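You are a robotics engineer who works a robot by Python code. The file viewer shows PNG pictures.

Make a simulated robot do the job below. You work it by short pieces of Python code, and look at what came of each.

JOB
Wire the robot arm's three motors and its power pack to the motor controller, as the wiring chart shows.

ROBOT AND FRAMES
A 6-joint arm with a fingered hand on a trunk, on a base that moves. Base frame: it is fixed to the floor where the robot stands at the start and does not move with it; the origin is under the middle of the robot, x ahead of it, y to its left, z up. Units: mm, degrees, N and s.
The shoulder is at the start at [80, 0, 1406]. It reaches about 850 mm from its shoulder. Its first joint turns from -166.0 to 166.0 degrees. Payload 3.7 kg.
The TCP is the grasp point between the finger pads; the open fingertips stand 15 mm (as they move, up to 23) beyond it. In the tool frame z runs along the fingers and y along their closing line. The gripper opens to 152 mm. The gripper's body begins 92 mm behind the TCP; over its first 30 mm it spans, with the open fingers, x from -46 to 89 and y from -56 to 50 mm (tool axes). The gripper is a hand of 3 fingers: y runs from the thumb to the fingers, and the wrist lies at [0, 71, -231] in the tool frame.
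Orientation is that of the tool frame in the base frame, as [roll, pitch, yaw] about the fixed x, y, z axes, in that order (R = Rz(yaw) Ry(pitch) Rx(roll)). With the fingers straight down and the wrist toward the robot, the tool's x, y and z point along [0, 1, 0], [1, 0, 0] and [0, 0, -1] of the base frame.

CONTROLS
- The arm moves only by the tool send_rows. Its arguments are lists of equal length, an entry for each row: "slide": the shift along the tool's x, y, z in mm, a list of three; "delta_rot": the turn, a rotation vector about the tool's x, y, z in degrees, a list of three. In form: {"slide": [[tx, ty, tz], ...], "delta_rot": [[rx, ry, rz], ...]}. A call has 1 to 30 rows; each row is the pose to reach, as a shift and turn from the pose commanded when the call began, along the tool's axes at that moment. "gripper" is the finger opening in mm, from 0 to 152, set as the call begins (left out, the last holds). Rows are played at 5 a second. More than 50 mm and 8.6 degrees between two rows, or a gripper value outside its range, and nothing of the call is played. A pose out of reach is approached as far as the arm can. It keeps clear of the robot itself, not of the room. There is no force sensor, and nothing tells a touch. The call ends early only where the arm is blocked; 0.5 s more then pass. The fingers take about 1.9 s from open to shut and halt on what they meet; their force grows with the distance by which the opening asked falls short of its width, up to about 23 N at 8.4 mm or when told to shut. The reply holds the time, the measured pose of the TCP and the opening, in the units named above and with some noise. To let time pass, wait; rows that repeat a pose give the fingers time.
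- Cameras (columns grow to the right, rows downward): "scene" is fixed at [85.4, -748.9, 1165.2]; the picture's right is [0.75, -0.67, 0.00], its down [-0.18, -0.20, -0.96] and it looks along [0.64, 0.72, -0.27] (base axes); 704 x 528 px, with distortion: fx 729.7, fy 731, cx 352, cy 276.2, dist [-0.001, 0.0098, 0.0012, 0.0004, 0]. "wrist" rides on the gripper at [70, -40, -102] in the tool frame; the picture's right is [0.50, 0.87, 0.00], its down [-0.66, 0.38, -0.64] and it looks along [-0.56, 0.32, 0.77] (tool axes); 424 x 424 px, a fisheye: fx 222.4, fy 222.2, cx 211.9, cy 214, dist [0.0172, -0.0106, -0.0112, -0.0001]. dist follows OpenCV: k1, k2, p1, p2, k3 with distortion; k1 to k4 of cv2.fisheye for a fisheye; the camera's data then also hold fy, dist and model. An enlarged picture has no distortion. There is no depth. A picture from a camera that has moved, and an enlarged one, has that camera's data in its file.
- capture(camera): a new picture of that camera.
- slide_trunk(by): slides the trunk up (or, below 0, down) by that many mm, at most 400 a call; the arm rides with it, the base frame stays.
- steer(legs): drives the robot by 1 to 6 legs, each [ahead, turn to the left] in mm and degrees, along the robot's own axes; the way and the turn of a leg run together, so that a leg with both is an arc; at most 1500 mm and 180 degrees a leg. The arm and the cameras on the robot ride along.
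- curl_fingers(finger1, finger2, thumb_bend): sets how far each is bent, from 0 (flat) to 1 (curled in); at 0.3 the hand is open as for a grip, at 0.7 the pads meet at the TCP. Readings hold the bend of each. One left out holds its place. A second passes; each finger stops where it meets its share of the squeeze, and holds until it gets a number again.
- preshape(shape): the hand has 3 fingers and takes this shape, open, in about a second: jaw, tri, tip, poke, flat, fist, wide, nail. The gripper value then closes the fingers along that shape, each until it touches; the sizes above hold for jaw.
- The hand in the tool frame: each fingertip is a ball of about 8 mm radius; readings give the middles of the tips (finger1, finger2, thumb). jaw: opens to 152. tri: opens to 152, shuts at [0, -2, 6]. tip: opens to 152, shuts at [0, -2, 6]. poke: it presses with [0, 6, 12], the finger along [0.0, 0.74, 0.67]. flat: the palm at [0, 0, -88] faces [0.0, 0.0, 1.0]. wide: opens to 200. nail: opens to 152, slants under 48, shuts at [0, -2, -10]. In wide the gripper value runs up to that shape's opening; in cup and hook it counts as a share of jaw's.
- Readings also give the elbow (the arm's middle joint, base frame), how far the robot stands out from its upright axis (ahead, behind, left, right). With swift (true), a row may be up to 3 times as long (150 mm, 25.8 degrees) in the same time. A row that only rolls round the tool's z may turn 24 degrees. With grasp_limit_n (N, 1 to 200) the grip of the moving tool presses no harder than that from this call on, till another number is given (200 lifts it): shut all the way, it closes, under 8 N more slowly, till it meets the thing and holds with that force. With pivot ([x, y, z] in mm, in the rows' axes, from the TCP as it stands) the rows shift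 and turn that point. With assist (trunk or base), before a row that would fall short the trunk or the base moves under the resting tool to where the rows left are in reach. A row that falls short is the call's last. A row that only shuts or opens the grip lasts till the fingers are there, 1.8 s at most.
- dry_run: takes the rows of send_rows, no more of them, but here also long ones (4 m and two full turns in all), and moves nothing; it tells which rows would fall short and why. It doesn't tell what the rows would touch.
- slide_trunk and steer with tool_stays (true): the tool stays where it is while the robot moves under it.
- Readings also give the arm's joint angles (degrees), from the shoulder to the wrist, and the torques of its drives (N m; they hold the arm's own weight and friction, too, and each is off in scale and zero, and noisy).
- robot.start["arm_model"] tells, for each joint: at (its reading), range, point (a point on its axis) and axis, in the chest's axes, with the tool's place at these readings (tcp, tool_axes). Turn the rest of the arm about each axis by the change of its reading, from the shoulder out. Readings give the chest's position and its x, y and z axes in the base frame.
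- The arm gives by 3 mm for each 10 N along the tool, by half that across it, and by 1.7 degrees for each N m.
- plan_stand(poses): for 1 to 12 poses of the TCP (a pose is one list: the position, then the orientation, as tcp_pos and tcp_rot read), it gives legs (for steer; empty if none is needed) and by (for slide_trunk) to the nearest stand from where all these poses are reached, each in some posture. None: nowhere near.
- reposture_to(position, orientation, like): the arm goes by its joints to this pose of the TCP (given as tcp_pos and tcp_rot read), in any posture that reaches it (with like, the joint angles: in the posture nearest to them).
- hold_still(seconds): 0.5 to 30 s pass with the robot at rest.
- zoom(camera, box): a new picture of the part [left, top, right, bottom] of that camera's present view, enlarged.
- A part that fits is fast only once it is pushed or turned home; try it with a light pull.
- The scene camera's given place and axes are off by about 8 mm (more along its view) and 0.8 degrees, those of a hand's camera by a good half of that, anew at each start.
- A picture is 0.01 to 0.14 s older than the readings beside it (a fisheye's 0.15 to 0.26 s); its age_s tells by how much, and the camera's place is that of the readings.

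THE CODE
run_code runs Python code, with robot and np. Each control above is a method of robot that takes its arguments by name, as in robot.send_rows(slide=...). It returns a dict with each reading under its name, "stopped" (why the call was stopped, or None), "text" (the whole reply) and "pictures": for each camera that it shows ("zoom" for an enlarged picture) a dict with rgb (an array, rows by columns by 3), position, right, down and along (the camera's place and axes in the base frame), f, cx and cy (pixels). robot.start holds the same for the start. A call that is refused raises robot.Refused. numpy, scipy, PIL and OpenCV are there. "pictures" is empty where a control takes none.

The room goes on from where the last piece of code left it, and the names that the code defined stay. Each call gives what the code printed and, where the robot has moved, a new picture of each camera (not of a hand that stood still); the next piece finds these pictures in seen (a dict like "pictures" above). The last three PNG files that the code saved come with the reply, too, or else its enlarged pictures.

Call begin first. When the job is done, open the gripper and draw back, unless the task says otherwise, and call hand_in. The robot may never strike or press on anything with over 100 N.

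Request:
begin()

```text
The code runs in /workdir/runs/start0.
time_s: 0.0
tcp_pos: [335.8, -410.4, 922.2]
tcp_rot: [179.9, 0.0, 89.9]
finger_gap: 151.7
shape: jaw
bend: [0.3, 0.3, 0.3]
fingertips: [[72.8, 42.3, 6.0], [-72.8, 42.1, 5.8], [0.5, -84.3, 6.1]]
joint angles: [51.4, 43.9, 0.0, 46.9, -33.4, -114.3, -59.0]
joint torques: [0.31, 15.3, 0.37, 4.84, -0.58, -0.37, -0.03]
elbow: [245.6, -205.6, 1184.7]
trunk travel left (down, up): [-767.0, 73.0]
robot x, y, heading: [-1.3, -0.4, 0.0]
stands out: [468.0, 268.0, 304.0, 495.0]
chest position: [-0.2, -0.1, 1406.9]
chest axes: [[1.0, 0.0, 0.0], [0.0, 1.0, 0.0001], [0.0, -0.0001, 1.0]]
at 0 s; pictures: scene, wrist
```

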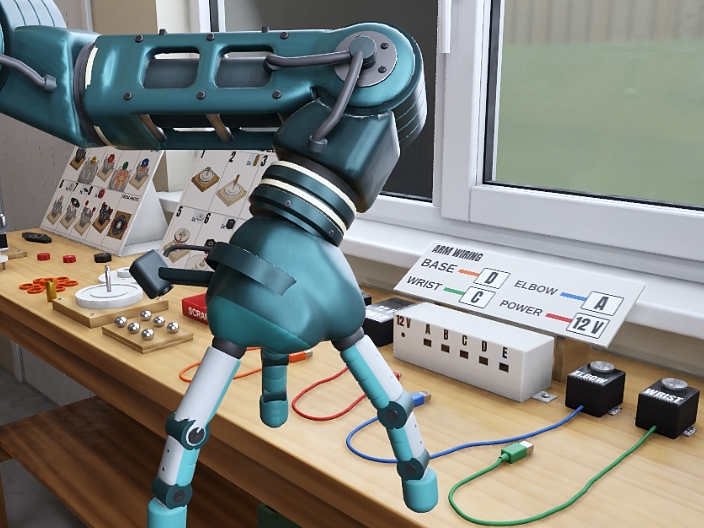

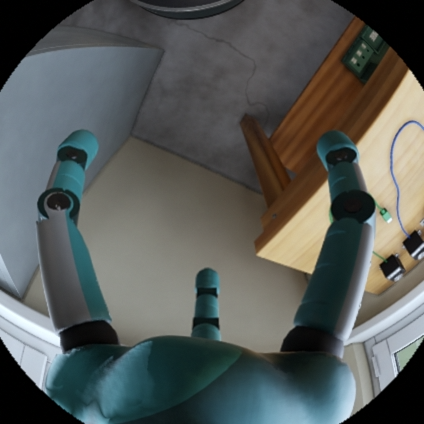

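```python
print(robot.start.keys())
print(robot.start['arm_model'])
for k,v in robot.start['pictures'].items():
    print(k,{a:b for a,b in v.items() if a!='rgb'})
r=robot.zoom(camera='scene',box=[380,220,660,430])
r=robot.zoom(camera='scene',box=[420,340,704,528])
r=robot.zoom(camera='scene',box=[160,270,440,480])
```

```text
dict_keys(['stopped', 'text', 'time_s', 'tcp_pos', 'tcp_rot', 'finger_gap', 'shape', 'bend', 'fingertips', 'joint angles', 'joint torques', 'elbow', 'trunk travel left (down, up)', 'robot x, y, heading', 'stands out', 'chest position', 'chest axes', 'pictures', 'arm_model'])
{'at': [51.38, 43.9, 0.0, 46.87, -33.44, -114.29, -59.0], 'range': [[-164.0, 164.0], [-66.0, 124.0], [0.0, 0.0], [2.0, 147.0], [-164.0, 164.0], [-115.0, 55.0], [-172.0, 172.0]], 'point': [[80.0, 0.2, 98.3], [80.0, 0.2, 0.1], [124.3, -55.3, -73.7], [243.4, -204.5, -221.5], [296.0, -270.3, -255.5], [407.0, -409.3, -253.1], [362.1, -409.3, -306.7]], 'axis': [[0.0, -0.0001, -1.0], [-0.7814, -0.6241, 0.0001], [0.0, 0.0, 0.0], [-0.7814, -0.6241, 0.0001], [0.624, -0.7813, 0.0135], [-0.6566, -0.515, 0.551], [-0.6428, -0.0001, -0.7661]], 'slides': [False, False, False, False, False, False, False], 'tcp': [336.3, -409.3, -483.6], 'tool_axes': [[0.0, 1.0, -0.0002], [1.0, 0.0, 0.0], [0.0, -0.0002, -1.0]]}
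scene {'position': array([  85.4, -748.9, 1165.2]), 'right': array([ 0.746 , -0.6659,  0.    ]), 'down': array([-0.1802, -0.2019, -0.9627]), 'along': array([ 0.6411,  0.7182, -0.2706]), 'f': 729.7, 'cx': 352.0, 'cy': 276.2, 'fy': 731.0, 'dist': array([-0.001 ,  0.0098,  0.0012,  0.0004,  0.    ]), 'model': 'radial', 'age_s': 0.126}
wrist {'position': array([ 297.6, -338.9, 1025.2]), 'right': array([8.653e-01, 5.011e-01, 2.000e-04]), 'down': array([ 0.3835, -0.6627,  0.6433]), 'along': array([ 0.3224, -0.5565, -0.7657]), 'f': 222.4, 'cx': 211.9, 'cy': 214.0, 'fy': 222.2, 'dist': array([ 0.0172, -0.0106, -0.0112, -0.0001]), 'model': 'fisheye', 'age_s': 0.217}
at 0 s; pictures: 002_zoom.png, 003_zoom.png, 004_zoom.png
```

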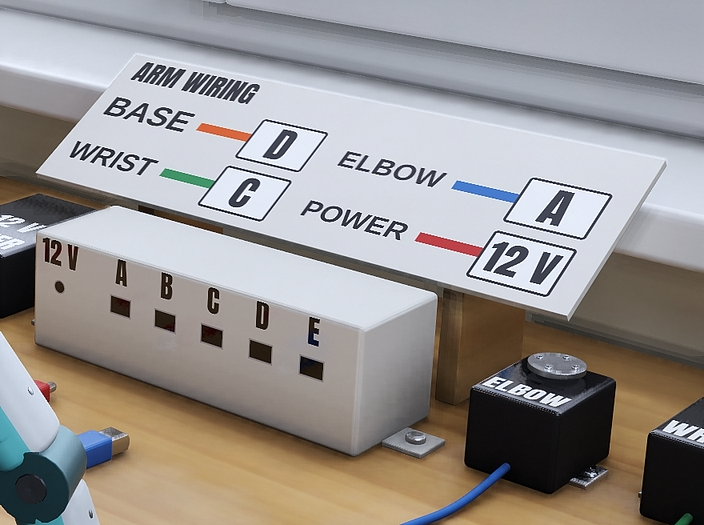

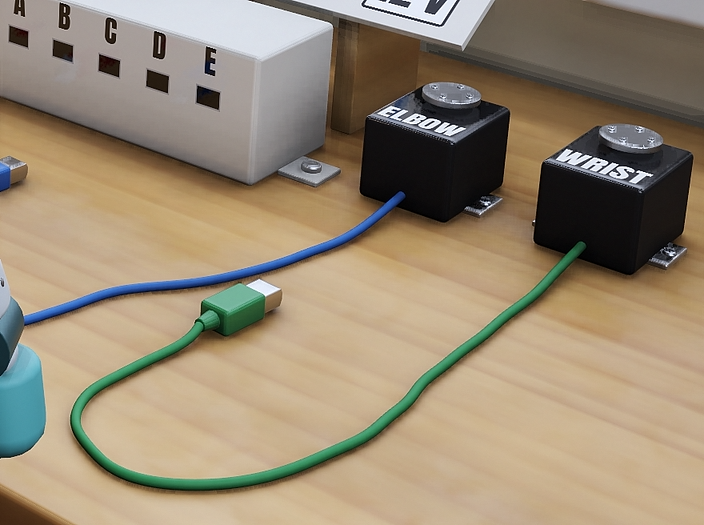

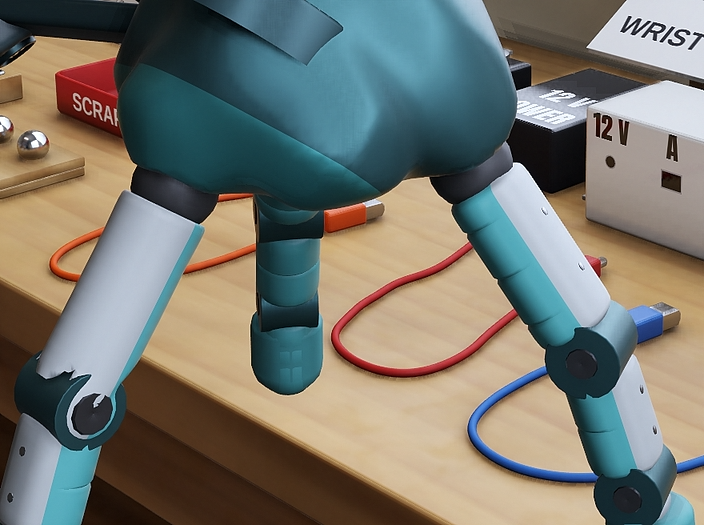

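```python
import cv2, time
from scipy.spatial.transform import Rotation as Rot
from PIL import Image
np.set_printoptions(precision=2,suppress=True,linewidth=160)
def R_of(rpy): return Rot.from_euler('xyz',rpy,degrees=True).as_matrix()
def rpy_of(R): return Rot.from_matrix(R).as_euler('xyz',degrees=True)
def camR(c): return np.stack([c['right'],c['down'],c['along']],1)
def ray(c,u,v):
    f=c['f'];fy=c.get('fy',f)
    K=np.array([[f,0,c['cx']],[0,fy,c['cy']],[0,0,1.]])
    p=np.array([[[u,v]]],float)
    m=c.get('model')
    if m=='fisheye':
        x=(u-c['cx'])/f;y=(v-c['cy'])/fy;td=np.hypot(x,y);k=c['dist'];t=td
        for _ in range(30): t=td/(1+k[0]*t**2+k[1]*t**4+k[2]*t**6+k[3]*t**8)
        d=np.array([np.sin(t)*x/max(td,1e-9),np.sin(t)*y/max(td,1e-9),np.cos(t)])
    elif m=='radial':
        q=cv2.undistortPoints(p,K,np.array(c['dist']))[0,0]; d=np.array([q[0],q[1],1])
    else: d=np.array([(u-c['cx'])/f,(v-c['cy'])/fy,1])
    d=camR(c)@d
    return np.array(c['position'],float),d/np.linalg.norm(d)
def proj(c,P):
    q=camR(c).T@(np.array(P,float)-c['position']);f=c['f'];fy=c.get('fy',f)
    if c.get('model')=='fisheye':
        r=np.hypot(q[0],q[1]);t=np.arctan2(r,q[2]);k=c['dist'];td=t*(1+k[0]*t**2+k[1]*t**4+k[2]*t**6+k[3]*t**8)
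        return np.array([c['cx']+f*td*q[0]/r,c['cy']+fy*td*q[1]/r])
    return np.array([c['cx']+f*q[0]/q[2],c['cy']+fy*q[1]/q[2]])
def onplane(c,u,v,val,ax=2):
    o,d=ray(c,u,v);return o+d*(val-o[ax])/d[ax]
def tri(obs):
    A=np.zeros((3,3));b=np.zeros(3);L=[]
    for c,u,v in obs:
        o,d=ray(c,u,v);M=np.eye(3)-np.outer(d,d);A+=M;b+=M@o;L.append((M,o))
    P=np.linalg.solve(A,b)
    return P,np.array([np.linalg.norm(M@(P-o)) for M,o in L])
S0=robot.start['pictures']['scene'];W0=robot.start['pictures']['wrist']
print(tri([(S0,516,452),(W0,385,215)]))
print(tri([(S0,676,384),(W0,398,276)]))
for z in (800,820,840):
    print(z,[onplane(S0,*p,z) for p in [(516,455),(521,402),(394,357),(0,300),(300,490)]])
Rd=np.array([[-1,0,0],[0,1,0],[0,0,-1.]])
print(rpy_of(Rd))
print(robot.plan_stand(poses=[[600,-400,830,180,0,180],[700,-250,860,180,0,180],[600,50,830,180,0,180],[600,-200,1000,180,0,180]])['text'])
```

```text
(array([ 657.56, -360.19,  790.66]), array([0.52, 0.52]))
(array([ 856.28, -428.31,  828.08]), array([0.97, 0.97]))
800 [array([ 637.49, -373.88,  800.  ]), array([ 740.94, -305.56,  800.  ]), array([ 728.79, -111.83,  800.  ]), array([418.73, 501.59, 800.  ]), array([ 439.62, -281.28,  800.  ])]
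820 [array([ 607.25, -394.42,  820.  ]), array([ 705.04, -329.84,  820.  ]), array([ 693.56, -146.72,  820.  ]), array([400.48, 433.11, 820.  ]), array([ 420.22, -306.89,  820.  ])]
840 [array([ 577.02, -414.95,  840.  ]), array([ 669.14, -354.12,  840.  ]), array([ 658.32, -181.61,  840.  ]), array([382.22, 364.63, 840.  ]), array([ 400.82, -332.5 ,  840.  ])]
[180.   0. 180.]
legs: [[300.0, 0.0]]
by: 0.0
at 0 s; pictures: scene, wrist
```

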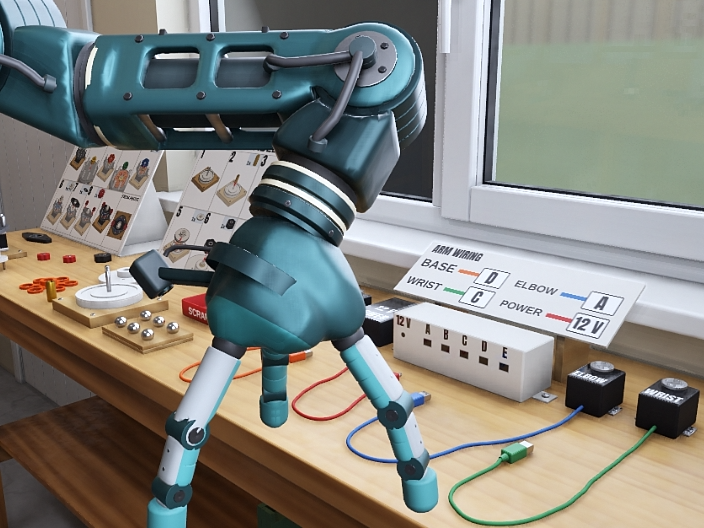

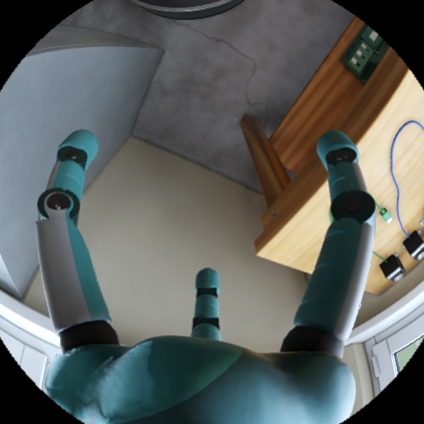

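```python
class St: pass
st=St(); st.p=np.array(robot.start['tcp_pos'],float); st.R=R_of(robot.start['tcp_rot']); st.last=robot.start
def rows_to(wps,step=30,ang=6,p0=None,R0=None):
    p0=st.p if p0 is None else p0; R0=st.R if R0 is None else R0
    sl=[];dr=[];pa,Ra=p0,R0
    for p,R in wps:
        p=np.array(p,float); R=Ra if R is None else R
        rv=Rot.from_matrix(Ra.T@R).as_rotvec()
        n=int(max(1,np.ceil(np.linalg.norm(p-pa)/step-1e-6),np.ceil(np.degrees(np.linalg.norm(rv))/ang-1e-6)))
        for i in range(1,n+1):
            pi=pa+(p-pa)*i/n; Ri=Ra@Rot.from_rotvec(rv*i/n).as_matrix()
            sl.append((R0.T@(pi-p0)).tolist()); dr.append(np.degrees(Rot.from_matrix(R0.T@Ri).as_rotvec()).tolist())
        pa,Ra=p,R
    return sl,dr
def dry(wps,step=200,ang=40):
    sl,dr=rows_to(wps,step,ang); return robot.dry_run(slide=sl,delta_rot=dr)['text']
def RY(a): return Rot.from_euler('y',a,degrees=True).as_matrix()
def RZ(a): return Rot.from_euler('z',a,degrees=True).as_matrix()
def RX(a): return Rot.from_euler('x',a,degrees=True).as_matrix()
def Rt(tilt=0,yaw=0): return RZ(yaw)@RY(-tilt)@Rd   # tilt: fingers point forward
print(Rt(30))
for t in (0,20,40):
  print(t,dry([([360,-400,1000],None),([520,-250,1000],Rt(t))]))
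  print(t,dry([([360,-400,1000],None),([520,-250,1000],Rt(t)),([620,-250,950],Rt(t))]))
```

```text
[[-0.87  0.    0.5 ]
 [ 0.    1.    0.  ]
 [-0.5   0.   -0.87]]
0 would fall short: row 1, 2, 3 (row 1: joint 5 at its end (1 is at the shoulder); short by 77.0 mm and 0.0 degrees; another posture of the arm reaches the last pose; with assist the robot looks for a place from which the rows are in reach)
fingertips at the last pose, as now bent (base frame): [[447.0, -207.0, 994.0], [593.0, -207.0, 994.0], [521.0, -333.0, 994.0]]
0 would fall short: row 1, 2, 3, 5 (row 1: joint 5 at its end (1 is at the shoulder); short by 77.0 mm and 0.0 degrees; the last pose is in reach with the trunk moved by -50.0 mm; with assist the robot looks for a place from which the rows are in reach)
fingertips at the last pose, as now bent (base frame): [[547.0, -207.0, 944.0], [693.0, -206.0, 944.0], [620.0, -333.0, 944.0]]
20 would fall short: row 1, 2, 3 (row 1: joint 5 at its end (1 is at the shoulder); short by 77.0 mm and 0.0 degrees; another posture of the arm reaches the last pose; with assist the robot looks for a place from which the rows are in reach)
fingertips at the last pose, as now bent (base frame): [[454.0, -207.0, 970.0], [591.0, -207.0, 1019.0], [523.0, -333.0, 995.0]]
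20 would fall short: row 1, 2, 3 (row 1: joint 5 at its end (1 is at the shoulder); short by 77.0 mm and 0.0 degrees; another posture of the arm reaches the last pose; with assist the robot looks for a place from which the rows are in reach)
fingertips at the last pose, as now bent (base frame): [[554.0, -207.0, 919.0], [691.0, -206.0, 969.0], [623.0, -333.0, 944.0]]
40 would fall short: row 1, 2, 3 (row 1: joint 5 at its end (1 is at the shoulder); short by 77.0 mm and 0.0 degrees; another posture of the arm reaches the last pose; with assist the robot looks for a place from which the rows are in reach)
fingertips at the last pose, as now bent (base frame): [[468.0, -207.0, 949.0], [580.0, -207.0, 1042.0], [524.0, -333.0, 996.0]]
40 would fall short: row 1, 2, 3 (row 1: joint 5 at its end (1 is at the shoulder); short by 77.0 mm and 0.0 degrees; another posture of the arm reaches the last pose; with assist the robot looks for a place from which the rows are in reach)
fingertips at the last pose, as now bent (base frame): [[568.0, -207.0, 899.0], [680.0, -206.0, 992.0], [624.0, -333.0, 945.0]]
at 0 s; pictures: scene, wrist
```

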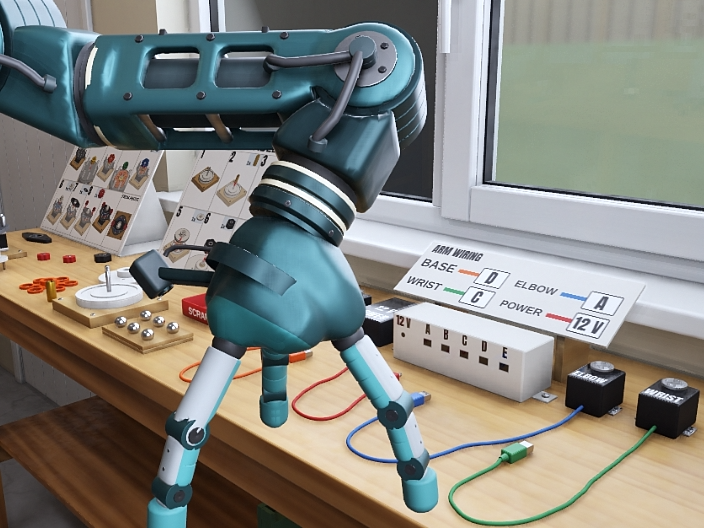

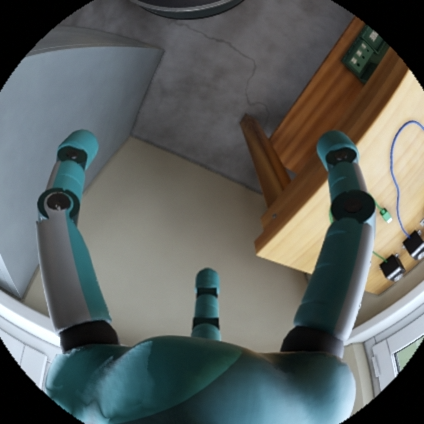

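```python
from scipy.optimize import least_squares
AM=robot.start['arm_model']; q0=np.array(AM['at']); rng=np.array(AM['range']); PT=np.array(AM['point']); AX=np.array(AM['axis'])
act=[0,1,3,4,5,6]
def fk(q,chest=np.array([0,0,1406.9]),full=False):
    R=np.eye(3);t=np.zeros(3);pts=[]
    for i in range(7):
        pts.append(R@PT[i]+t+chest)
        if i==2: continue
        a=AX[i]/np.linalg.norm(AX[i]);Ri=Rot.from_rotvec(a*np.radians(q[i]-q0[i])).as_matrix()
        t=t+R@(PT[i]-Ri@PT[i]);R=R@Ri
    p=R@np.array(AM['tcp'])+t+chest;Rr=R@np.array(AM['tool_axes']).T
    return (p,Rr,pts) if full else (p,Rr)
def ik(p,R,qi,chest):
    def f(x):
        q=np.zeros(7);q[act]=x;pp,RR=fk(q,chest)
        return np.r_[pp-p,200*Rot.from_matrix(R.T@RR).as_rotvec()]
    s=least_squares(f,np.clip(np.array(qi)[act],rng[act,0]+.01,rng[act,1]-.01),bounds=(rng[act,0],rng[act,1]),max_nfev=60)
    q=np.zeros(7);q[act]=s.x;return q,np.linalg.norm(s.fun)
def ikall(p,R,chest,n=14):
    out=[];g=np.random.default_rng(0)
    for k in range(n):
        qi=g.uniform(rng[:,0],rng[:,1]);qi[0]=g.uniform(-30,60);qi[1]=g.uniform(0,70)
        q,e=ik(np.array(p,float),R,qi,np.array(chest,float))
        if e<1 and not any(np.abs(q-o).max()<2 for o in out): out.append(q)
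    return out
for t in (0,30):
  for ch in ([120,0,1406],[120,0,1250]):
    for p in ([640,-360,800],[750,-200,830],[560,-250,980]):
        print(t,ch,p,[np.round(q).tolist() for q in ikall(p,Rt(t),ch,8)])
```

```text
0 [120, 0, 1406] [640, -360, 800] []
0 [120, 0, 1406] [750, -200, 830] []
0 [120, 0, 1406] [560, -250, 980] [[26.0, 22.0, 0.0, 100.0, -36.0, -99.0, -129.0]]
0 [120, 0, 1250] [640, -360, 800] [[33.0, 44.0, 0.0, 54.0, -34.0, -76.0, -121.0]]
0 [120, 0, 1250] [750, -200, 830] [[13.0, 56.0, 0.0, 36.0, -39.0, -83.0, -101.0]]
0 [120, 0, 1250] [560, -250, 980] []
30 [120, 0, 1406] [640, -360, 800] [[42.0, 31.0, 0.0, 36.0, 146.0, 24.0, 85.0], [42.0, 31.0, 0.0, 36.0, -34.0, -24.0, -95.0]]
30 [120, 0, 1406] [750, -200, 830] [[17.0, 32.0, 0.0, 41.0, 134.0, 44.0, 110.0], [17.0, 32.0, 0.0, 41.0, -46.0, -44.0, -70.0]]
30 [120, 0, 1406] [560, -250, 980] [[36.0, 5.0, 0.0, 118.0, -17.0, -77.0, -118.0]]
30 [120, 0, 1250] [640, -360, 800] [[42.0, 25.0, 0.0, 83.0, -15.0, -61.0, -119.0]]
30 [120, 0, 1250] [750, -200, 830] [[17.0, 29.0, 0.0, 82.0, -32.0, -74.0, -97.0]]
30 [120, 0, 1250] [560, -250, 980] [[36.0, 24.0, 0.0, 133.0, -18.0, -110.0, -129.0]]
at 0 s; pictures: none, as the robot has not moved
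```

```python
def show(r):
    print('t',r['time_s'],'tcp',r['tcp_pos'],r['tcp_rot'],'gap',r['finger_gap'],'q',r['joint angles'],'stopped',r['stopped'])
def sync(r):
    st.p=np.array(r['tcp_pos'],float);st.R=R_of(r['tcp_rot']);st.last=r
def go(wps,step=30,ang=6,quiet=False,**kw):
    if isinstance(wps,tuple): wps=[wps]
    sl,dr=rows_to(wps,step,ang)
    P0,R0=st.p.copy(),st.R.copy()
    ab=[(P0+R0@np.array(s),R0@Rot.from_rotvec(np.radians(d)).as_matrix()) for s,d in zip(sl,dr)]
    while ab:
        ch,ab=ab[:30],ab[30:]
        sl=[(st.R.T@(p-st.p)).tolist() for p,R in ch]; dr=[np.degrees(Rot.from_matrix(st.R.T@R).as_rotvec()).tolist() for p,R in ch]
        r=robot.send_rows(slide=sl,delta_rot=dr,**kw); st.last=r
        st.p,st.R=ch[-1]
        if r['stopped'] or np.linalg.norm(np.array(r['tcp_pos'])-st.p)>8:
            print('!!!',r['text']); sync(r); return r
    if not quiet: show(r); print('  err',np.array(r['tcp_pos'])-st.p, np.degrees(Rot.from_matrix(R_of(r['tcp_rot'])@st.R.T).as_rotvec()))
    return r
print(dry([([420,-350,930],Rt(10,-45)),([520,-250,960],Rt(20))],40,8))
```

```text
every row is in reach
fingertips at the last pose, as now bent (base frame): [[454.0, -207.0, 930.0], [591.0, -207.0, 979.0], [523.0, -333.0, 955.0]]
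at 0 s; pictures: scene, wrist
```

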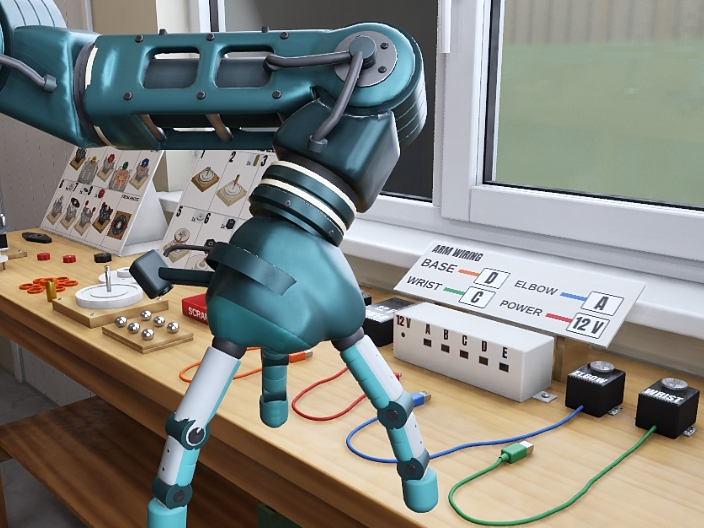

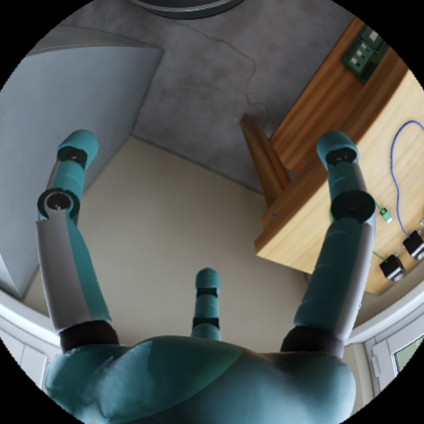

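```python
r=go([([420,-350,930],Rt(10,-45)),([520,-250,960],Rt(20))]); print(r['text'])
```

```text
t 3.7 tcp [519.9, -249.7, 960.1] [180.0, 19.9, -180.0] gap 151.7 q [26.2, 20.3, 0.0, 94.7, -27.8, -80.6, -113.0] stopped None
  err [-0.1  0.3  0.1] [0.  0.1 0. ]
time_s: 3.7
tcp_pos: [519.9, -249.7, 960.1]
tcp_rot: [180.0, 19.9, -180.0]
finger_gap: 151.7
shape: jaw
bend: [0.3, 0.3, 0.3]
fingertips: [[72.8, 42.3, 6.0], [-72.8, 42.1, 5.8], [0.5, -84.3, 6.1]]
joint angles: [26.2, 20.3, 0.0, 94.7, -27.8, -80.6, -113.0]
joint torques: [1.21, 12.34, 0.1, 5.17, -0.39, 0.55, 0.04]
elbow: [217.4, -67.6, 1098.3]
joints allow a turn about the tool's z of: [60.0, -50.0]
trunk travel left (down, up): [-767.0, 73.0]
robot x, y, heading: [-1.3, -0.4, 0.0]
stands out: [605.0, 268.0, 304.0, 342.0]
chest position: [-0.0, 0.2, 1406.9]
chest axes: [[1.0, 0.0, -0.0001], [0.0, 1.0, -0.0001], [0.0001, 0.0001, 1.0]]
at 4 s; pictures: scene, wrist
```

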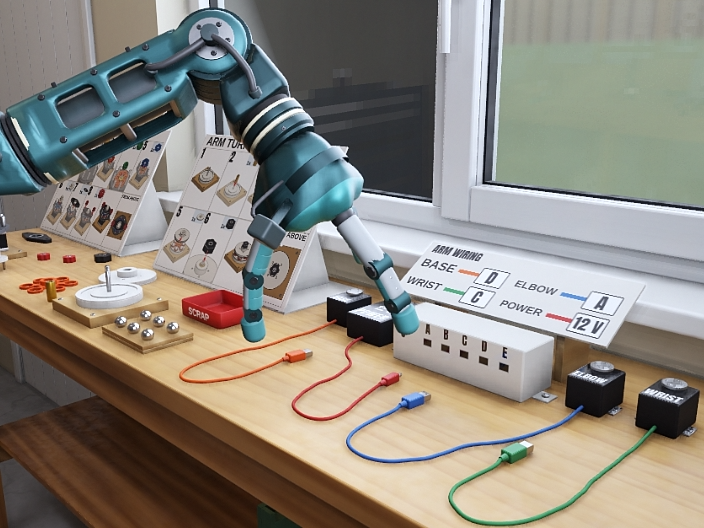

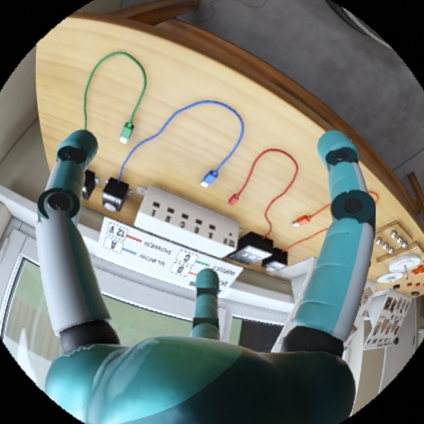

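```python
def Z(cam,box):
    r=robot.zoom(camera=cam,box=[int(round(b)) for b in box]); return r['pictures']['zoom']
def Zc(cam,u,v,w):
    if cam=='scene': return Z(cam,[u-w/2,v-w*3/8,u+w/2,v+w*3/8])
    return Z(cam,[u-w/2,v-w/2,u+w/2,v+w/2])
W1=seen['wrist'];S1=seen['scene']
zs1=Zc('scene',465,350,170); zs2=Zc('scene',350,360,190); zw1=Zc('wrist',190,210,130)
print({k:v for k,v in zw1.items() if k!='rgb'},zw1['rgb'].shape)
```

```text
{'position': array([ 419.5, -288.5, 1033.4]), 'right': array([-0.47,  0.87, -0.17]), 'down': array([0.4 , 0.38, 0.83]), 'along': array([ 0.78,  0.32, -0.53]), 'f': 668.1, 'cx': 286.2, 'cy': 225.6, 'age_s': 0.194} (424, 424, 3)
at 4 s; pictures: 018_zoom.png, 019_zoom.png, 020_zoom.png
```

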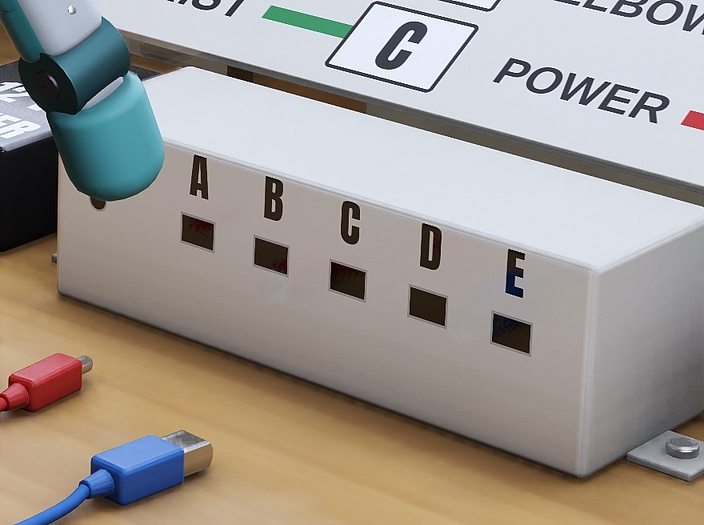

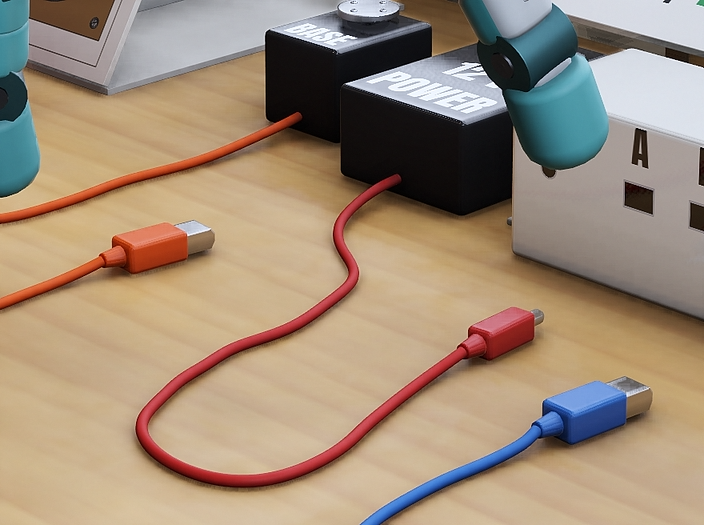

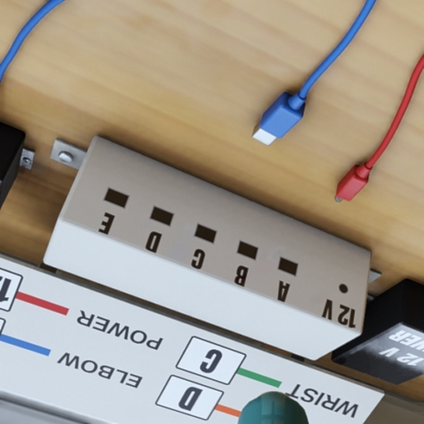

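```python
def grip(g,n=1,**kw):
    r=robot.send_rows(slide=[[0,0,0]]*n,delta_rot=[[0,0,0]]*n,gripper=g,**kw); st.last=r; return r
ims=[]
for sh in ('jaw','tri','tip','nail'):
    r=robot.preshape(shape=sh)
    for g in (60,30,16,0):
        r=grip(g,2); print(sh,g,r['finger_gap'],r['bend'],r['fingertips'])
        if g==16:
            a=robot.capture(camera='wrist')['pictures']['wrist']['rgb']
            b=Z('scene',[230,200,430,350])['rgb']
            ims.append(np.vstack([a,cv2.resize(b,(424,318))]))
Image.fromarray(np.hstack(ims)).save('shapes.png')
```

```text
jaw 60 59.2 [0.55, 0.55, 0.54] [[32.0, 18.9, 5.4], [-31.8, 18.7, 5.2], [-0.3, -38.0, 5.7]]
jaw 30 27.3 [0.67, 0.67, 0.63] [[12.8, 8.0, 3.8], [-12.3, 8.0, 4.7], [-0.2, -18.7, 4.3]]
jaw 16 16.7 [0.66, 0.66, 0.66] [[13.6, 8.4, 6.9], [-13.0, 7.7, 5.7], [-0.1, -16.0, 5.5]]
jaw 0 0.0 [0.71, 0.71, 0.7] [[6.4, 3.5, 5.8], [-6.0, 3.2, 6.7], [-0.3, -6.0, 7.4]]
tri 60 58.7 [0.55, 0.55, 0.54] [[32.3, 19.2, 6.3], [-32.0, 19.3, 5.5], [0.1, -37.9, 5.2]]
tri 30 28.9 [0.62, 0.62, 0.63] [[19.9, 11.3, 5.7], [-20.5, 12.1, 5.4], [-0.3, -23.2, 5.8]]
tri 16 16.6 [0.67, 0.66, 0.66] [[13.3, 8.4, 6.2], [-13.7, 7.9, 5.0], [-0.7, -15.1, 6.6]]
tri 0 0.2 [0.7, 0.71, 0.7] [[5.4, 3.1, 6.4], [-5.7, 3.6, 5.6], [0.4, -5.8, 7.1]]
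tip 60 60.5 [0.54, 0.54, 0.54] [[33.0, 19.2, 5.7], [-32.9, 19.3, 6.3], [-0.2, -38.3, 6.2]]
tip 30 26.2 [0.68, 0.68, 0.63] [[13.3, 7.0, 4.1], [-13.2, 7.0, 3.2], [-0.2, -17.2, 4.0]]
tip 16 16.2 [0.68, 0.67, 0.66] [[12.0, 6.2, 5.0], [-12.8, 7.1, 4.7], [-0.1, -14.8, 7.5]]
tip 0 0.0 [0.71, 0.71, 0.7] [[5.5, 3.2, 6.4], [-6.1, 3.0, 5.9], [0.2, -6.2, 5.7]]
nail 60 59.4 [0.57, 0.57, 0.46] [[31.8, 18.6, -1.7], [-31.9, 18.2, -1.7], [0.0, -38.0, -2.8]]
nail 30 29.8 [0.68, 0.69, 0.54] [[20.2, 11.0, -9.8], [-18.7, 10.7, -9.6], [-0.7, -24.0, -10.3]]
nail 16 15.8 [0.72, 0.72, 0.58] [[13.7, 8.3, -10.1], [-13.7, 7.8, -9.8], [0.7, -16.8, -10.1]]
nail 0 0.1 [0.75, 0.75, 0.89] [[6.2, 3.4, -10.1], [-6.0, 3.2, -9.8], [0.1, -5.8, -9.8]]
at 33 s; pictures: scene, wrist, shapes.png
```

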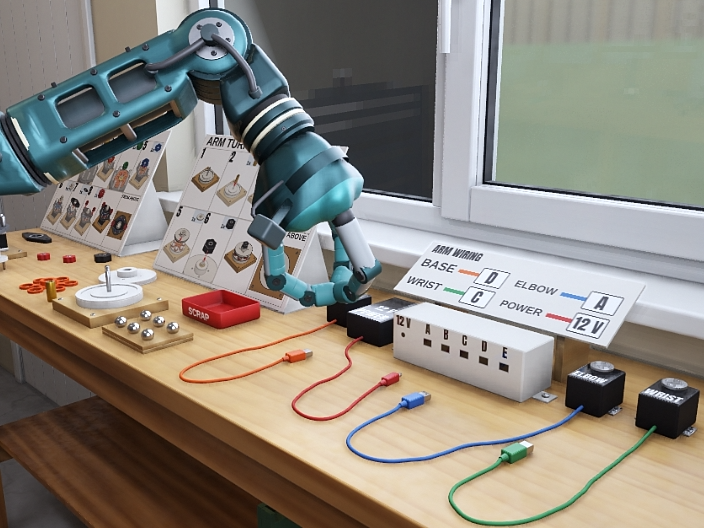

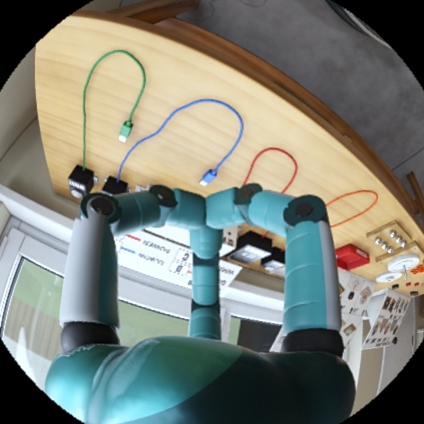

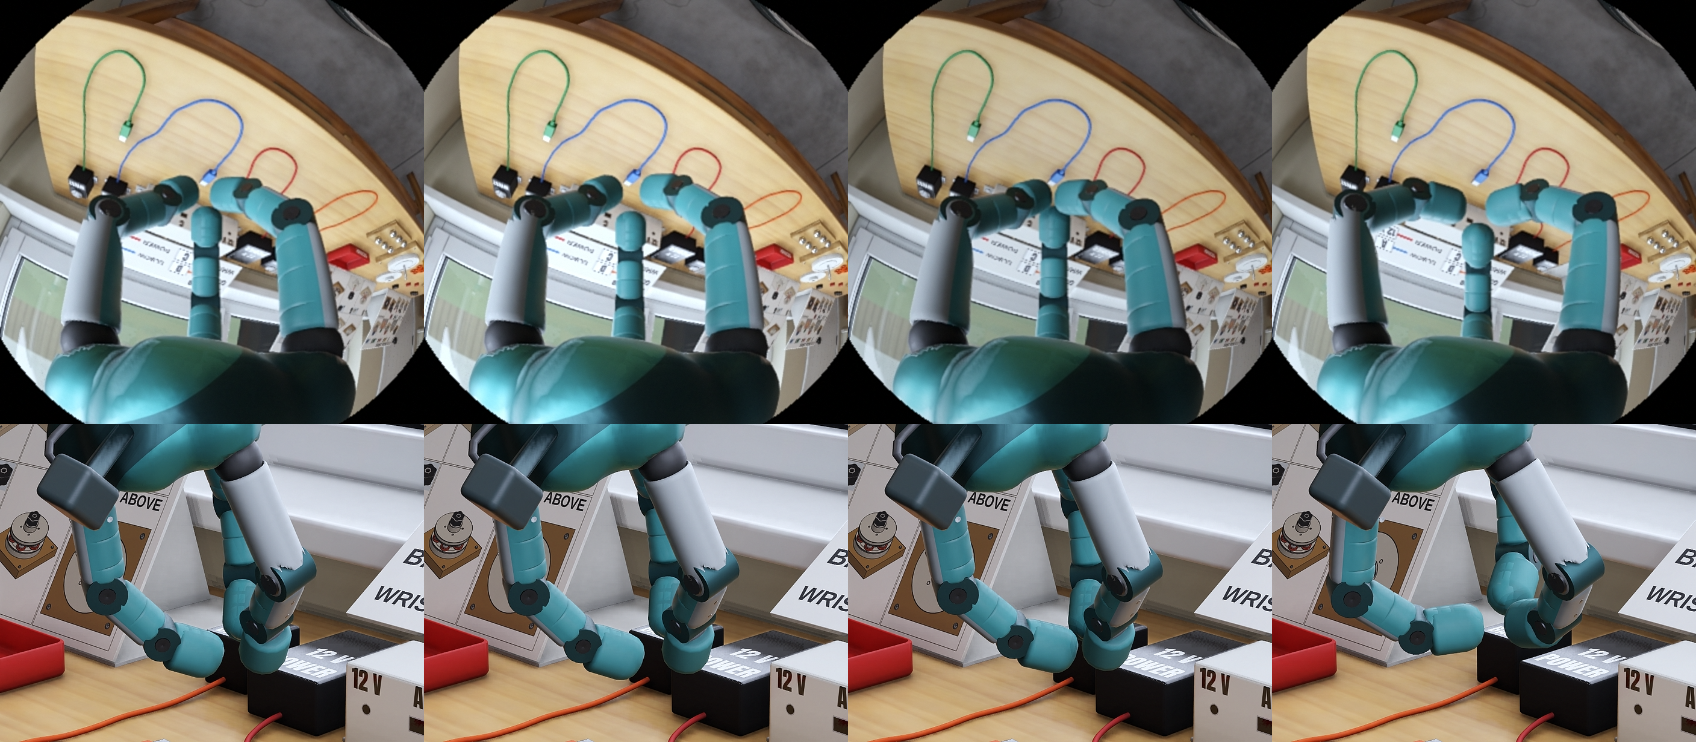

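```python
robot.preshape(shape='jaw'); grip(152)
ss={'A':(198,232),'B':(271,256),'C':(348,280),'D':(428,305),'E':(512,333)}
ww={'A':(288,267),'B':(247,250),'C':(205,233),'D':(162,216),'E':(117,198)}
for k in ss: print(k,*tri([(zs1,*ss[k]),(zw1,*ww[k])]))
print('12V',*tri([(zs1,98,202),(zw1,343,288)]))
print('front bottom right',*tri([(zs1,583,478),(zw1,95,135)]))
print('front top right',*tri([(zs1,597,271),(zw1,58,219)]))
print('blue',*tri([(zs1,138,455),(zw1,280,118)]))
print('edge',[onplane(W1,*p,785) for p in [(100,18),(200,50),(300,115)]])
print('edge',[onplane(S1,*p,785) for p in [(0,296),(160,402),(300,495)]])
print('base',[onplane(W0,190,18,z) for z in (0,100,200,300)])
a=Z('wrist',[200,0,424,224])
```

```text
A [ 772.1  -134.36  819.92] [4.43 4.43]
B [ 772.91 -164.68  819.93] [4.09 4.09]
C [ 775.2  -194.02  819.48] [3.63 3.63]
D [ 778.2  -222.77  818.76] [3.27 3.27]
E [ 781.18 -251.93  817.72] [3.09 3.09]
12V [768.28 -93.2  820.22] [4.91 4.91]
front bottom right [ 785.45 -277.77  778.32] [3.37 3.37]
front top right [ 782.45 -279.03  845.27] [3.01 3.01]
blue [ 682.96 -194.07  788.12] [3.65 3.65]
edge [array([ 513.16, -433.86,  785.  ]), array([ 507.63, -303.9 ,  785.  ]), array([ 509.27, -162.57,  785.  ])]
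edge [array([439.85, 577.51, 785.  ]), array([446.17,  -0.32, 785.  ]), array([ 448.99, -268.74,  785.  ])]
base [array([ 124.09, -218.26,    0.  ]), array([ 141.02, -230.03,  100.  ]), array([ 157.94, -241.8 ,  200.  ]), array([ 174.87, -253.56,  300.  ])]
at 35 s; pictures: scene, wrist, 052_zoom.png
```

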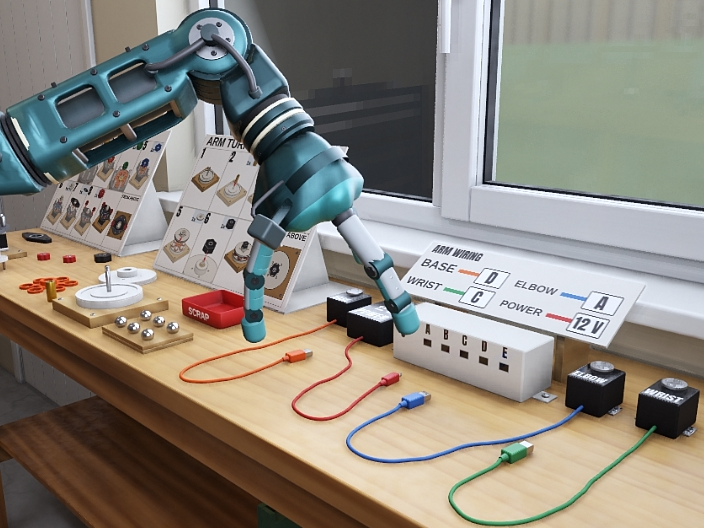

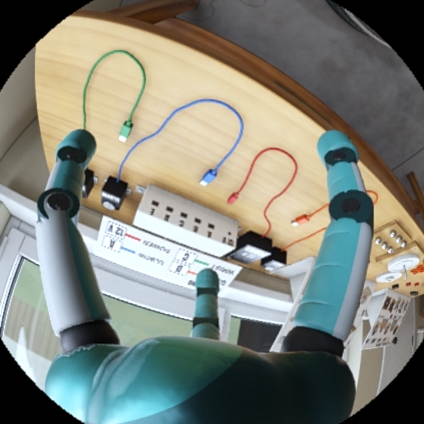

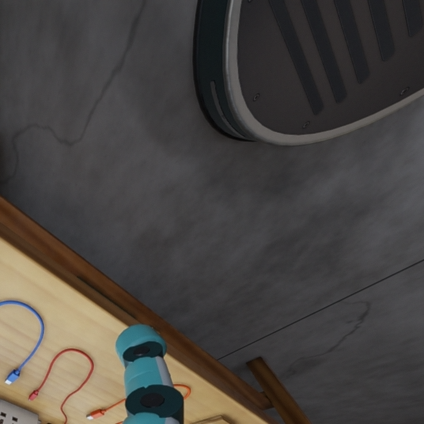

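```python
for z in (0,100,200,300):
    print(z,[onplane(a,*p,z) for p in [(195,50),(205,115),(240,140),(300,145),(420,97)]])
print('shelf/leg',onplane(a,220,360,0),onplane(a,258,358,0),onplane(a,110,280,400))
```

```text
0 [array([227.2 , -95.26,   0.  ]), array([259.44,  23.41,   0.  ]), array([234.58, 149.93,   0.  ]), array([163.88, 293.92,   0.  ]), array([ 16.66, 418.34,   0.  ])]
100 [array([ 245.82, -113.97,  100.  ]), array([274.94,  -6.78, 100.  ]), array([252.48, 107.5 , 100.  ]), array([188.62, 237.56, 100.  ]), array([ 55.65, 349.94, 100.  ])]
200 [array([ 264.44, -132.68,  200.  ]), array([290.44, -36.97, 200.  ]), array([270.38,  65.07, 200.  ]), array([213.36, 181.2 , 200.  ]), array([ 94.64, 281.54, 200.  ])]
300 [array([ 283.05, -151.39,  300.  ]), array([305.93, -67.16, 300.  ]), array([288.29,  22.63, 300.  ]), array([238.11, 124.83, 300.  ]), array([133.63, 213.13, 300.  ])]
shelf/leg [ 615.46 1006.85    0.  ] [ 501.71 1130.32    0.  ] [569.36 -20.56 400.  ]
at 35 s; pictures: none, as the robot has not moved
```

```python
RA0=np.array([[0,1,0],[1,0,0],[0,0,-1.]])  # tool y forward
def RA(tilt=0,yaw=0,roll=0): return RZ(yaw)@RX(roll)@RY(-tilt)@RA0
def RB(tilt=0,yaw=0,roll=0): return RZ(yaw)@RX(roll)@RY(-tilt)@RZ(60)@RA0  # finger2 forward, camera behind
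print('cam offset B',RB()@np.array([70,-40,-102]),'f2',RB()@np.array([-73,42,6]))
qn=np.array(st.last['joint angles'])
for nm,R in (('A15',RA(15)),('B25',RB(25)),('B0',RB(0))):
  for ch in ([130,0,1330],[130,0,1280],[130,0,1230]):
    o=[]
    for p in ([657,-360,790],[670,0,790],[760,-223,820],[760,-93,820],[680,-200,900]):
        q,e=ik(np.array(p,float),R,qn,np.array(ch,float)); o.append((np.round(q[act]).astype(int).tolist(),round(e)))
    print(nm,ch,o)
```

```text
cam offset B [-80.62   0.36 102.  ] f2 [84.22 -0.13 -6.  ]
A15 [130, 0, 1330] [([38, 56, 14, -15, -83, -34], 32), ([0, 32, 59, 0, -115, 0], 7), ([22, 59, 14, -9, -88, -20], 35), ([9, 58, 14, -4, -94, -9], 14), ([23, 58, 28, -10, -115, -26], 33)]
A15 [130, 0, 1280] [([38, 60, 14, -15, -90, -36], 17), ([0, 44, 41, 0, -115, 0], 45), ([22, 63, 14, -9, -96, -21], 22), ([9, 63, 14, -4, -101, -9], 0), ([23, 75, 2, -10, -109, -24], 43)]
A15 [130, 0, 1230] [([38, 65, 14, -15, -97, -38], 5), ([0, 25, 81, 0, -115, 0], 83), ([22, 68, 14, -9, -102, -22], 12), ([9, 62, 27, -4, -115, -11], 8), ([23, 79, 2, -10, -115, -25], 50)]
B25 [130, 0, 1330] [([38, 36, 49, -28, -64, -82], 0), ([-9, 17, 80, -34, -99, -49], 0), ([18, 42, 44, -32, -75, -65], 0), ([4, 35, 57, -34, -88, -56], 0), ([19, 25, 91, -32, -101, -82], 0)]
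B25 [130, 0, 1280] [([38, 34, 63, -26, -75, -88], 0), ([-9, 18, 90, -36, -108, -55], 0), ([18, 40, 58, -31, -85, -72], 0), ([4, 35, 68, -34, -97, -62], 0), ([19, 29, 97, -33, -109, -87], 0)]
B25 [130, 0, 1230] [([38, 35, 72, -25, -84, -93], 0), ([-9, 20, 98, -38, -115, -61], 3), ([18, 41, 67, -31, -93, -77], 0), ([4, 36, 76, -35, -105, -68], 0), ([19, 33, 101, -35, -115, -92], 3)]
B0 [130, 0, 1330] [([32, 54, 14, -43, -67, -75], 27), ([-7, 40, 43, -32, -107, -56], 0), ([16, 58, 14, -39, -77, -64], 41), ([3, 58, 14, -35, -86, -56], 28), ([15, 44, 59, -41, -109, -87], 0)]
B0 [130, 0, 1280] [([32, 59, 14, -42, -73, -79], 11), ([-7, 39, 54, -35, -115, -63], 8), ([16, 63, 14, -38, -83, -68], 28), ([3, 62, 14, -35, -92, -59], 15), ([15, 46, 66, -44, -115, -94], 3)]
B0 [130, 0, 1230] [([32, 60, 23, -40, -83, -87], 0), ([-7, 51, 38, -35, -115, -63], 38), ([16, 67, 14, -38, -89, -72], 17), ([3, 67, 14, -35, -98, -63], 4), ([15, 50, 65, -46, -115, -99], 27)]
at 35 s; pictures: none, as the robot has not moved
```

```python
go(([490,-220,985],RB(25)))
r=robot.steer(legs=[[140,0]]); print(r['text']); sync(r)
r=robot.slide_trunk(by=-66); print(r['text']); sync(r)
```

```text
t 36.1 tcp [490.8, -219.8, 985.8] [166.9, 21.6, 147.5] gap 151.8 q [24.6, 18.5, 0.0, 105.0, -30.4, -103.8, -89.6] stopped None
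  err [0.8 0.2 0.8] [-0.09 -0.1  -0.01]
time_s: 38.1
tcp_pos: [630.0, -217.9, 984.6]
tcp_rot: [166.9, 21.5, 147.8]
finger_gap: 151.8
shape: jaw
bend: [0.3, 0.3, 0.3]
fingertips: [[72.6, 41.7, 6.7], [-72.7, 42.1, 5.9], [-0.3, -85.1, 5.8]]
joint angles: [24.6, 18.5, 0.0, 105.1, -30.4, -103.9, -89.9]
joint torques: [0.68, 11.3, 0.15, 5.19, -0.48, 0.4, 0.01]
elbow: [351.5, -57.6, 1094.9]
trunk travel left (down, up): [-767.0, 73.0]
robot x, y, heading: [142.8, -1.0, -0.2]
stands out: [580.0, 268.0, 304.0, 305.0]
chest position: [138.5, -0.3, 1405.7]
chest axes: [[1.0, 0.0, 0.0006], [0.0, 1.0, 0.0001], [-0.0006, -0.0001, 1.0]]
time_s: 39.5
tcp_pos: [629.5, -218.3, 920.5]
tcp_rot: [166.9, 21.5, 147.8]
finger_gap: 151.8
shape: jaw
bend: [0.3, 0.3, 0.3]
fingertips: [[72.6, 41.7, 6.7], [-72.7, 42.1, 5.9], [-0.3, -85.1, 5.8]]
joint angles: [24.6, 18.4, 0.0, 104.9, -30.4, -103.6, -89.7]
joint torques: [0.45, 10.57, 0.16, 4.92, -0.37, 0.44, 0.09]
elbow: [346.2, -57.2, 1030.5]
trunk travel left (down, up): [-701.0, 139.0]
robot x, y, heading: [142.8, -1.0, -0.2]
stands out: [581.0, 268.0, 304.0, 305.0]
chest position: [141.1, -0.2, 1342.4]
chest axes: [[1.0, 0.0, 0.0001], [0.0, 1.0, 0.0], [-0.0001, 0.0, 1.0]]
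at 39 s; pictures: scene, wrist
```

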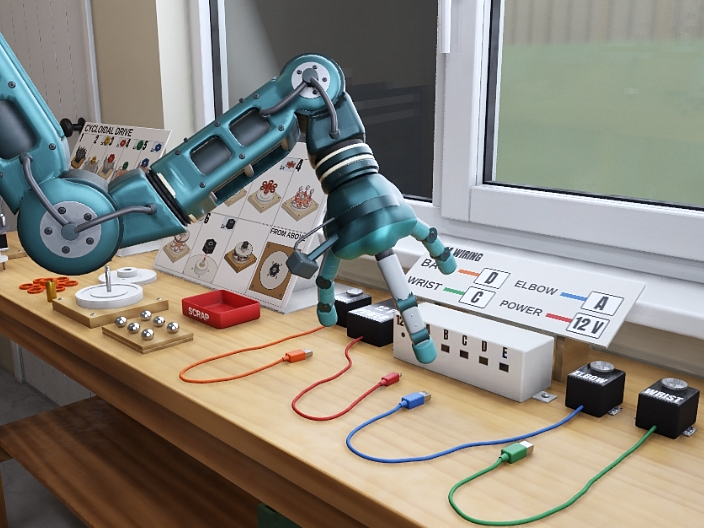

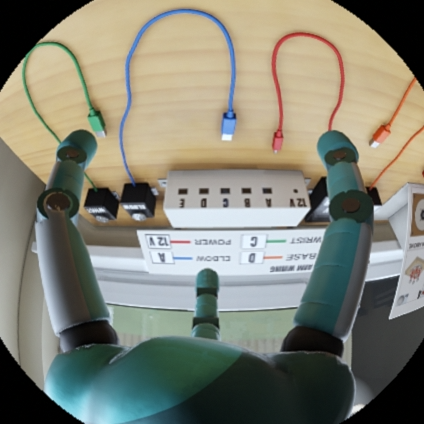

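```python
SK=['12V','A','B','C','D','E']
P={'12V':np.array([770,-93,820.]),'A':np.array([772,-134,820.]),'B':np.array([773,-164,820.]),'C':np.array([775,-194,820.]),'D':np.array([777,-223,820.]),'E':np.array([779,-252,820.])}
def wcam():
    r=robot.capture(camera='wrist'); st.last=r; return r['pictures']['wrist']
def zoom_pts(cam,c,pts,margin=12,minw=0):
    uv=np.array([proj(c,p) for p in pts]); lo=uv.min(0);hi=uv.max(0);m=(lo+hi)/2
    if cam=='wrist': w=max((hi-lo).max()+2*margin,minw)
    else: w=max(hi[0]-lo[0]+2*margin,(hi[1]-lo[1]+2*margin)*4/3,minw)
    return Zc(cam,m[0],m[1],w)
views=[]
def view():
    robot.hold_still(seconds=0.6)
    c=wcam(); z=zoom_pts('wrist',c,list(P.values()),18); views.append((c,z,st.last)); return z
view()
for p,R in [([680,-180,900],RB(25)),([650,-100,900],RB(30,-20)),([660,-290,900],RB(30,25)),([610,-180,880],RB(35)),([680,-180,950],RB(22,0,10)),([660,-200,920],RB(35,0,-15))]:
    go((p,R),gripper=130); view()
def mont(ims,n=4,name='m.png'):
    h=max(i.shape[0] for i in ims);w=max(i.shape[1] for i in ims);rows=(len(ims)+n-1)//n
    M=np.zeros((rows*h,min(n,len(ims))*w,3),np.uint8)
    for k,i in enumerate(ims): M[k//n*h:k//n*h+i.shape[0],k%n*w:k%n*w+i.shape[1]]=i
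    Image.fromarray(M).save(name)
mont([v[1]['rgb'] for v in views])
```

```text
t 41.1 tcp [682.0, -179.6, 899.9] [167.0, 21.4, 147.8] gap 132.2 q [16.7, 22.5, 0.0, 93.5, -32.2, -101.0, -79.9] stopped None
  err [ 2.   0.4 -0.1] [-0.06  0.12  0.25]
!!! time_s: 42.9
tcp_pos: [653.6, -108.7, 898.0]
tcp_rot: [164.3, 25.4, 128.7]
finger_gap: 128.2
shape: jaw
bend: [0.36, 0.36, 0.37]
fingertips: [[62.9, 37.0, 6.5], [-62.7, 35.9, 5.9], [0.4, -73.1, 6.1]]
joint angles: [3.8, 15.9, 0.0, 102.2, -38.7, -115.0, -54.8]
joint torques: [0.87, 11.03, 0.25, 4.88, -0.49, 0.08, -0.06]
elbow: [348.3, -6.2, 1024.0]
out of reach, approached as far as the arm can: row 4 (row 4: joint 5 at its end (1 is at the shoulder); short by 10.0 mm and 2.0 degrees)
joints allow a turn about the tool's z of: [0.0, -120.0]
trunk travel left (down, up): [-701.0, 139.0]
robot x, y, heading: [142.8, -1.0, -0.2]
stands out: [590.0, 268.0, 304.0, 304.0]
chest position: [141.3, 0.1, 1342.4]
chest axes: [[1.0, 0.0, -0.0001], [0.0, 1.0, -0.0002], [0.0001, 0.0002, 1.0]]
t 45.7 tcp [660.4, -290.3, 900.3] [163.9, 25.5, 171.4] gap 128.2 q [38.8, 25.6, 0.0, 87.1, -8.9, -79.4, -115.6] stopped None
  err [ 0.4 -0.3  0.3] [0.02 0.16 0.09]
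t 47.8 tcp [611.1, -180.0, 880.8] [160.4, 30.0, 144.7] gap 128.2 q [22.6, 4.3, 0.0, 112.1, -26.3, -91.1, -78.3] stopped None
  err [ 1.1 -0.   0.8] [ 0.09 -0.33  0.03]
t 49.6 tcp [682.9, -181.6, 950.7] [160.1, 13.3, 145.6] gap 128.2 q [21.4, 30.6, 0.0, 93.8, -24.7, -113.9, -86.9] stopped None
  err [ 2.9 -1.6  0.7] [-0.1   0.26 -0.11]
t 51.6 tcp [661.5, -199.4, 919.1] [176.2, 37.6, 153.7] gap 128.2 q [14.6, 11.3, 0.0, 106.6, -42.7, -88.8, -76.2] stopped None
  err [ 1.5  0.6 -0.9] [-0.05 -0.05  0.23]
at 52 s; pictures: scene, wrist, m.png
```

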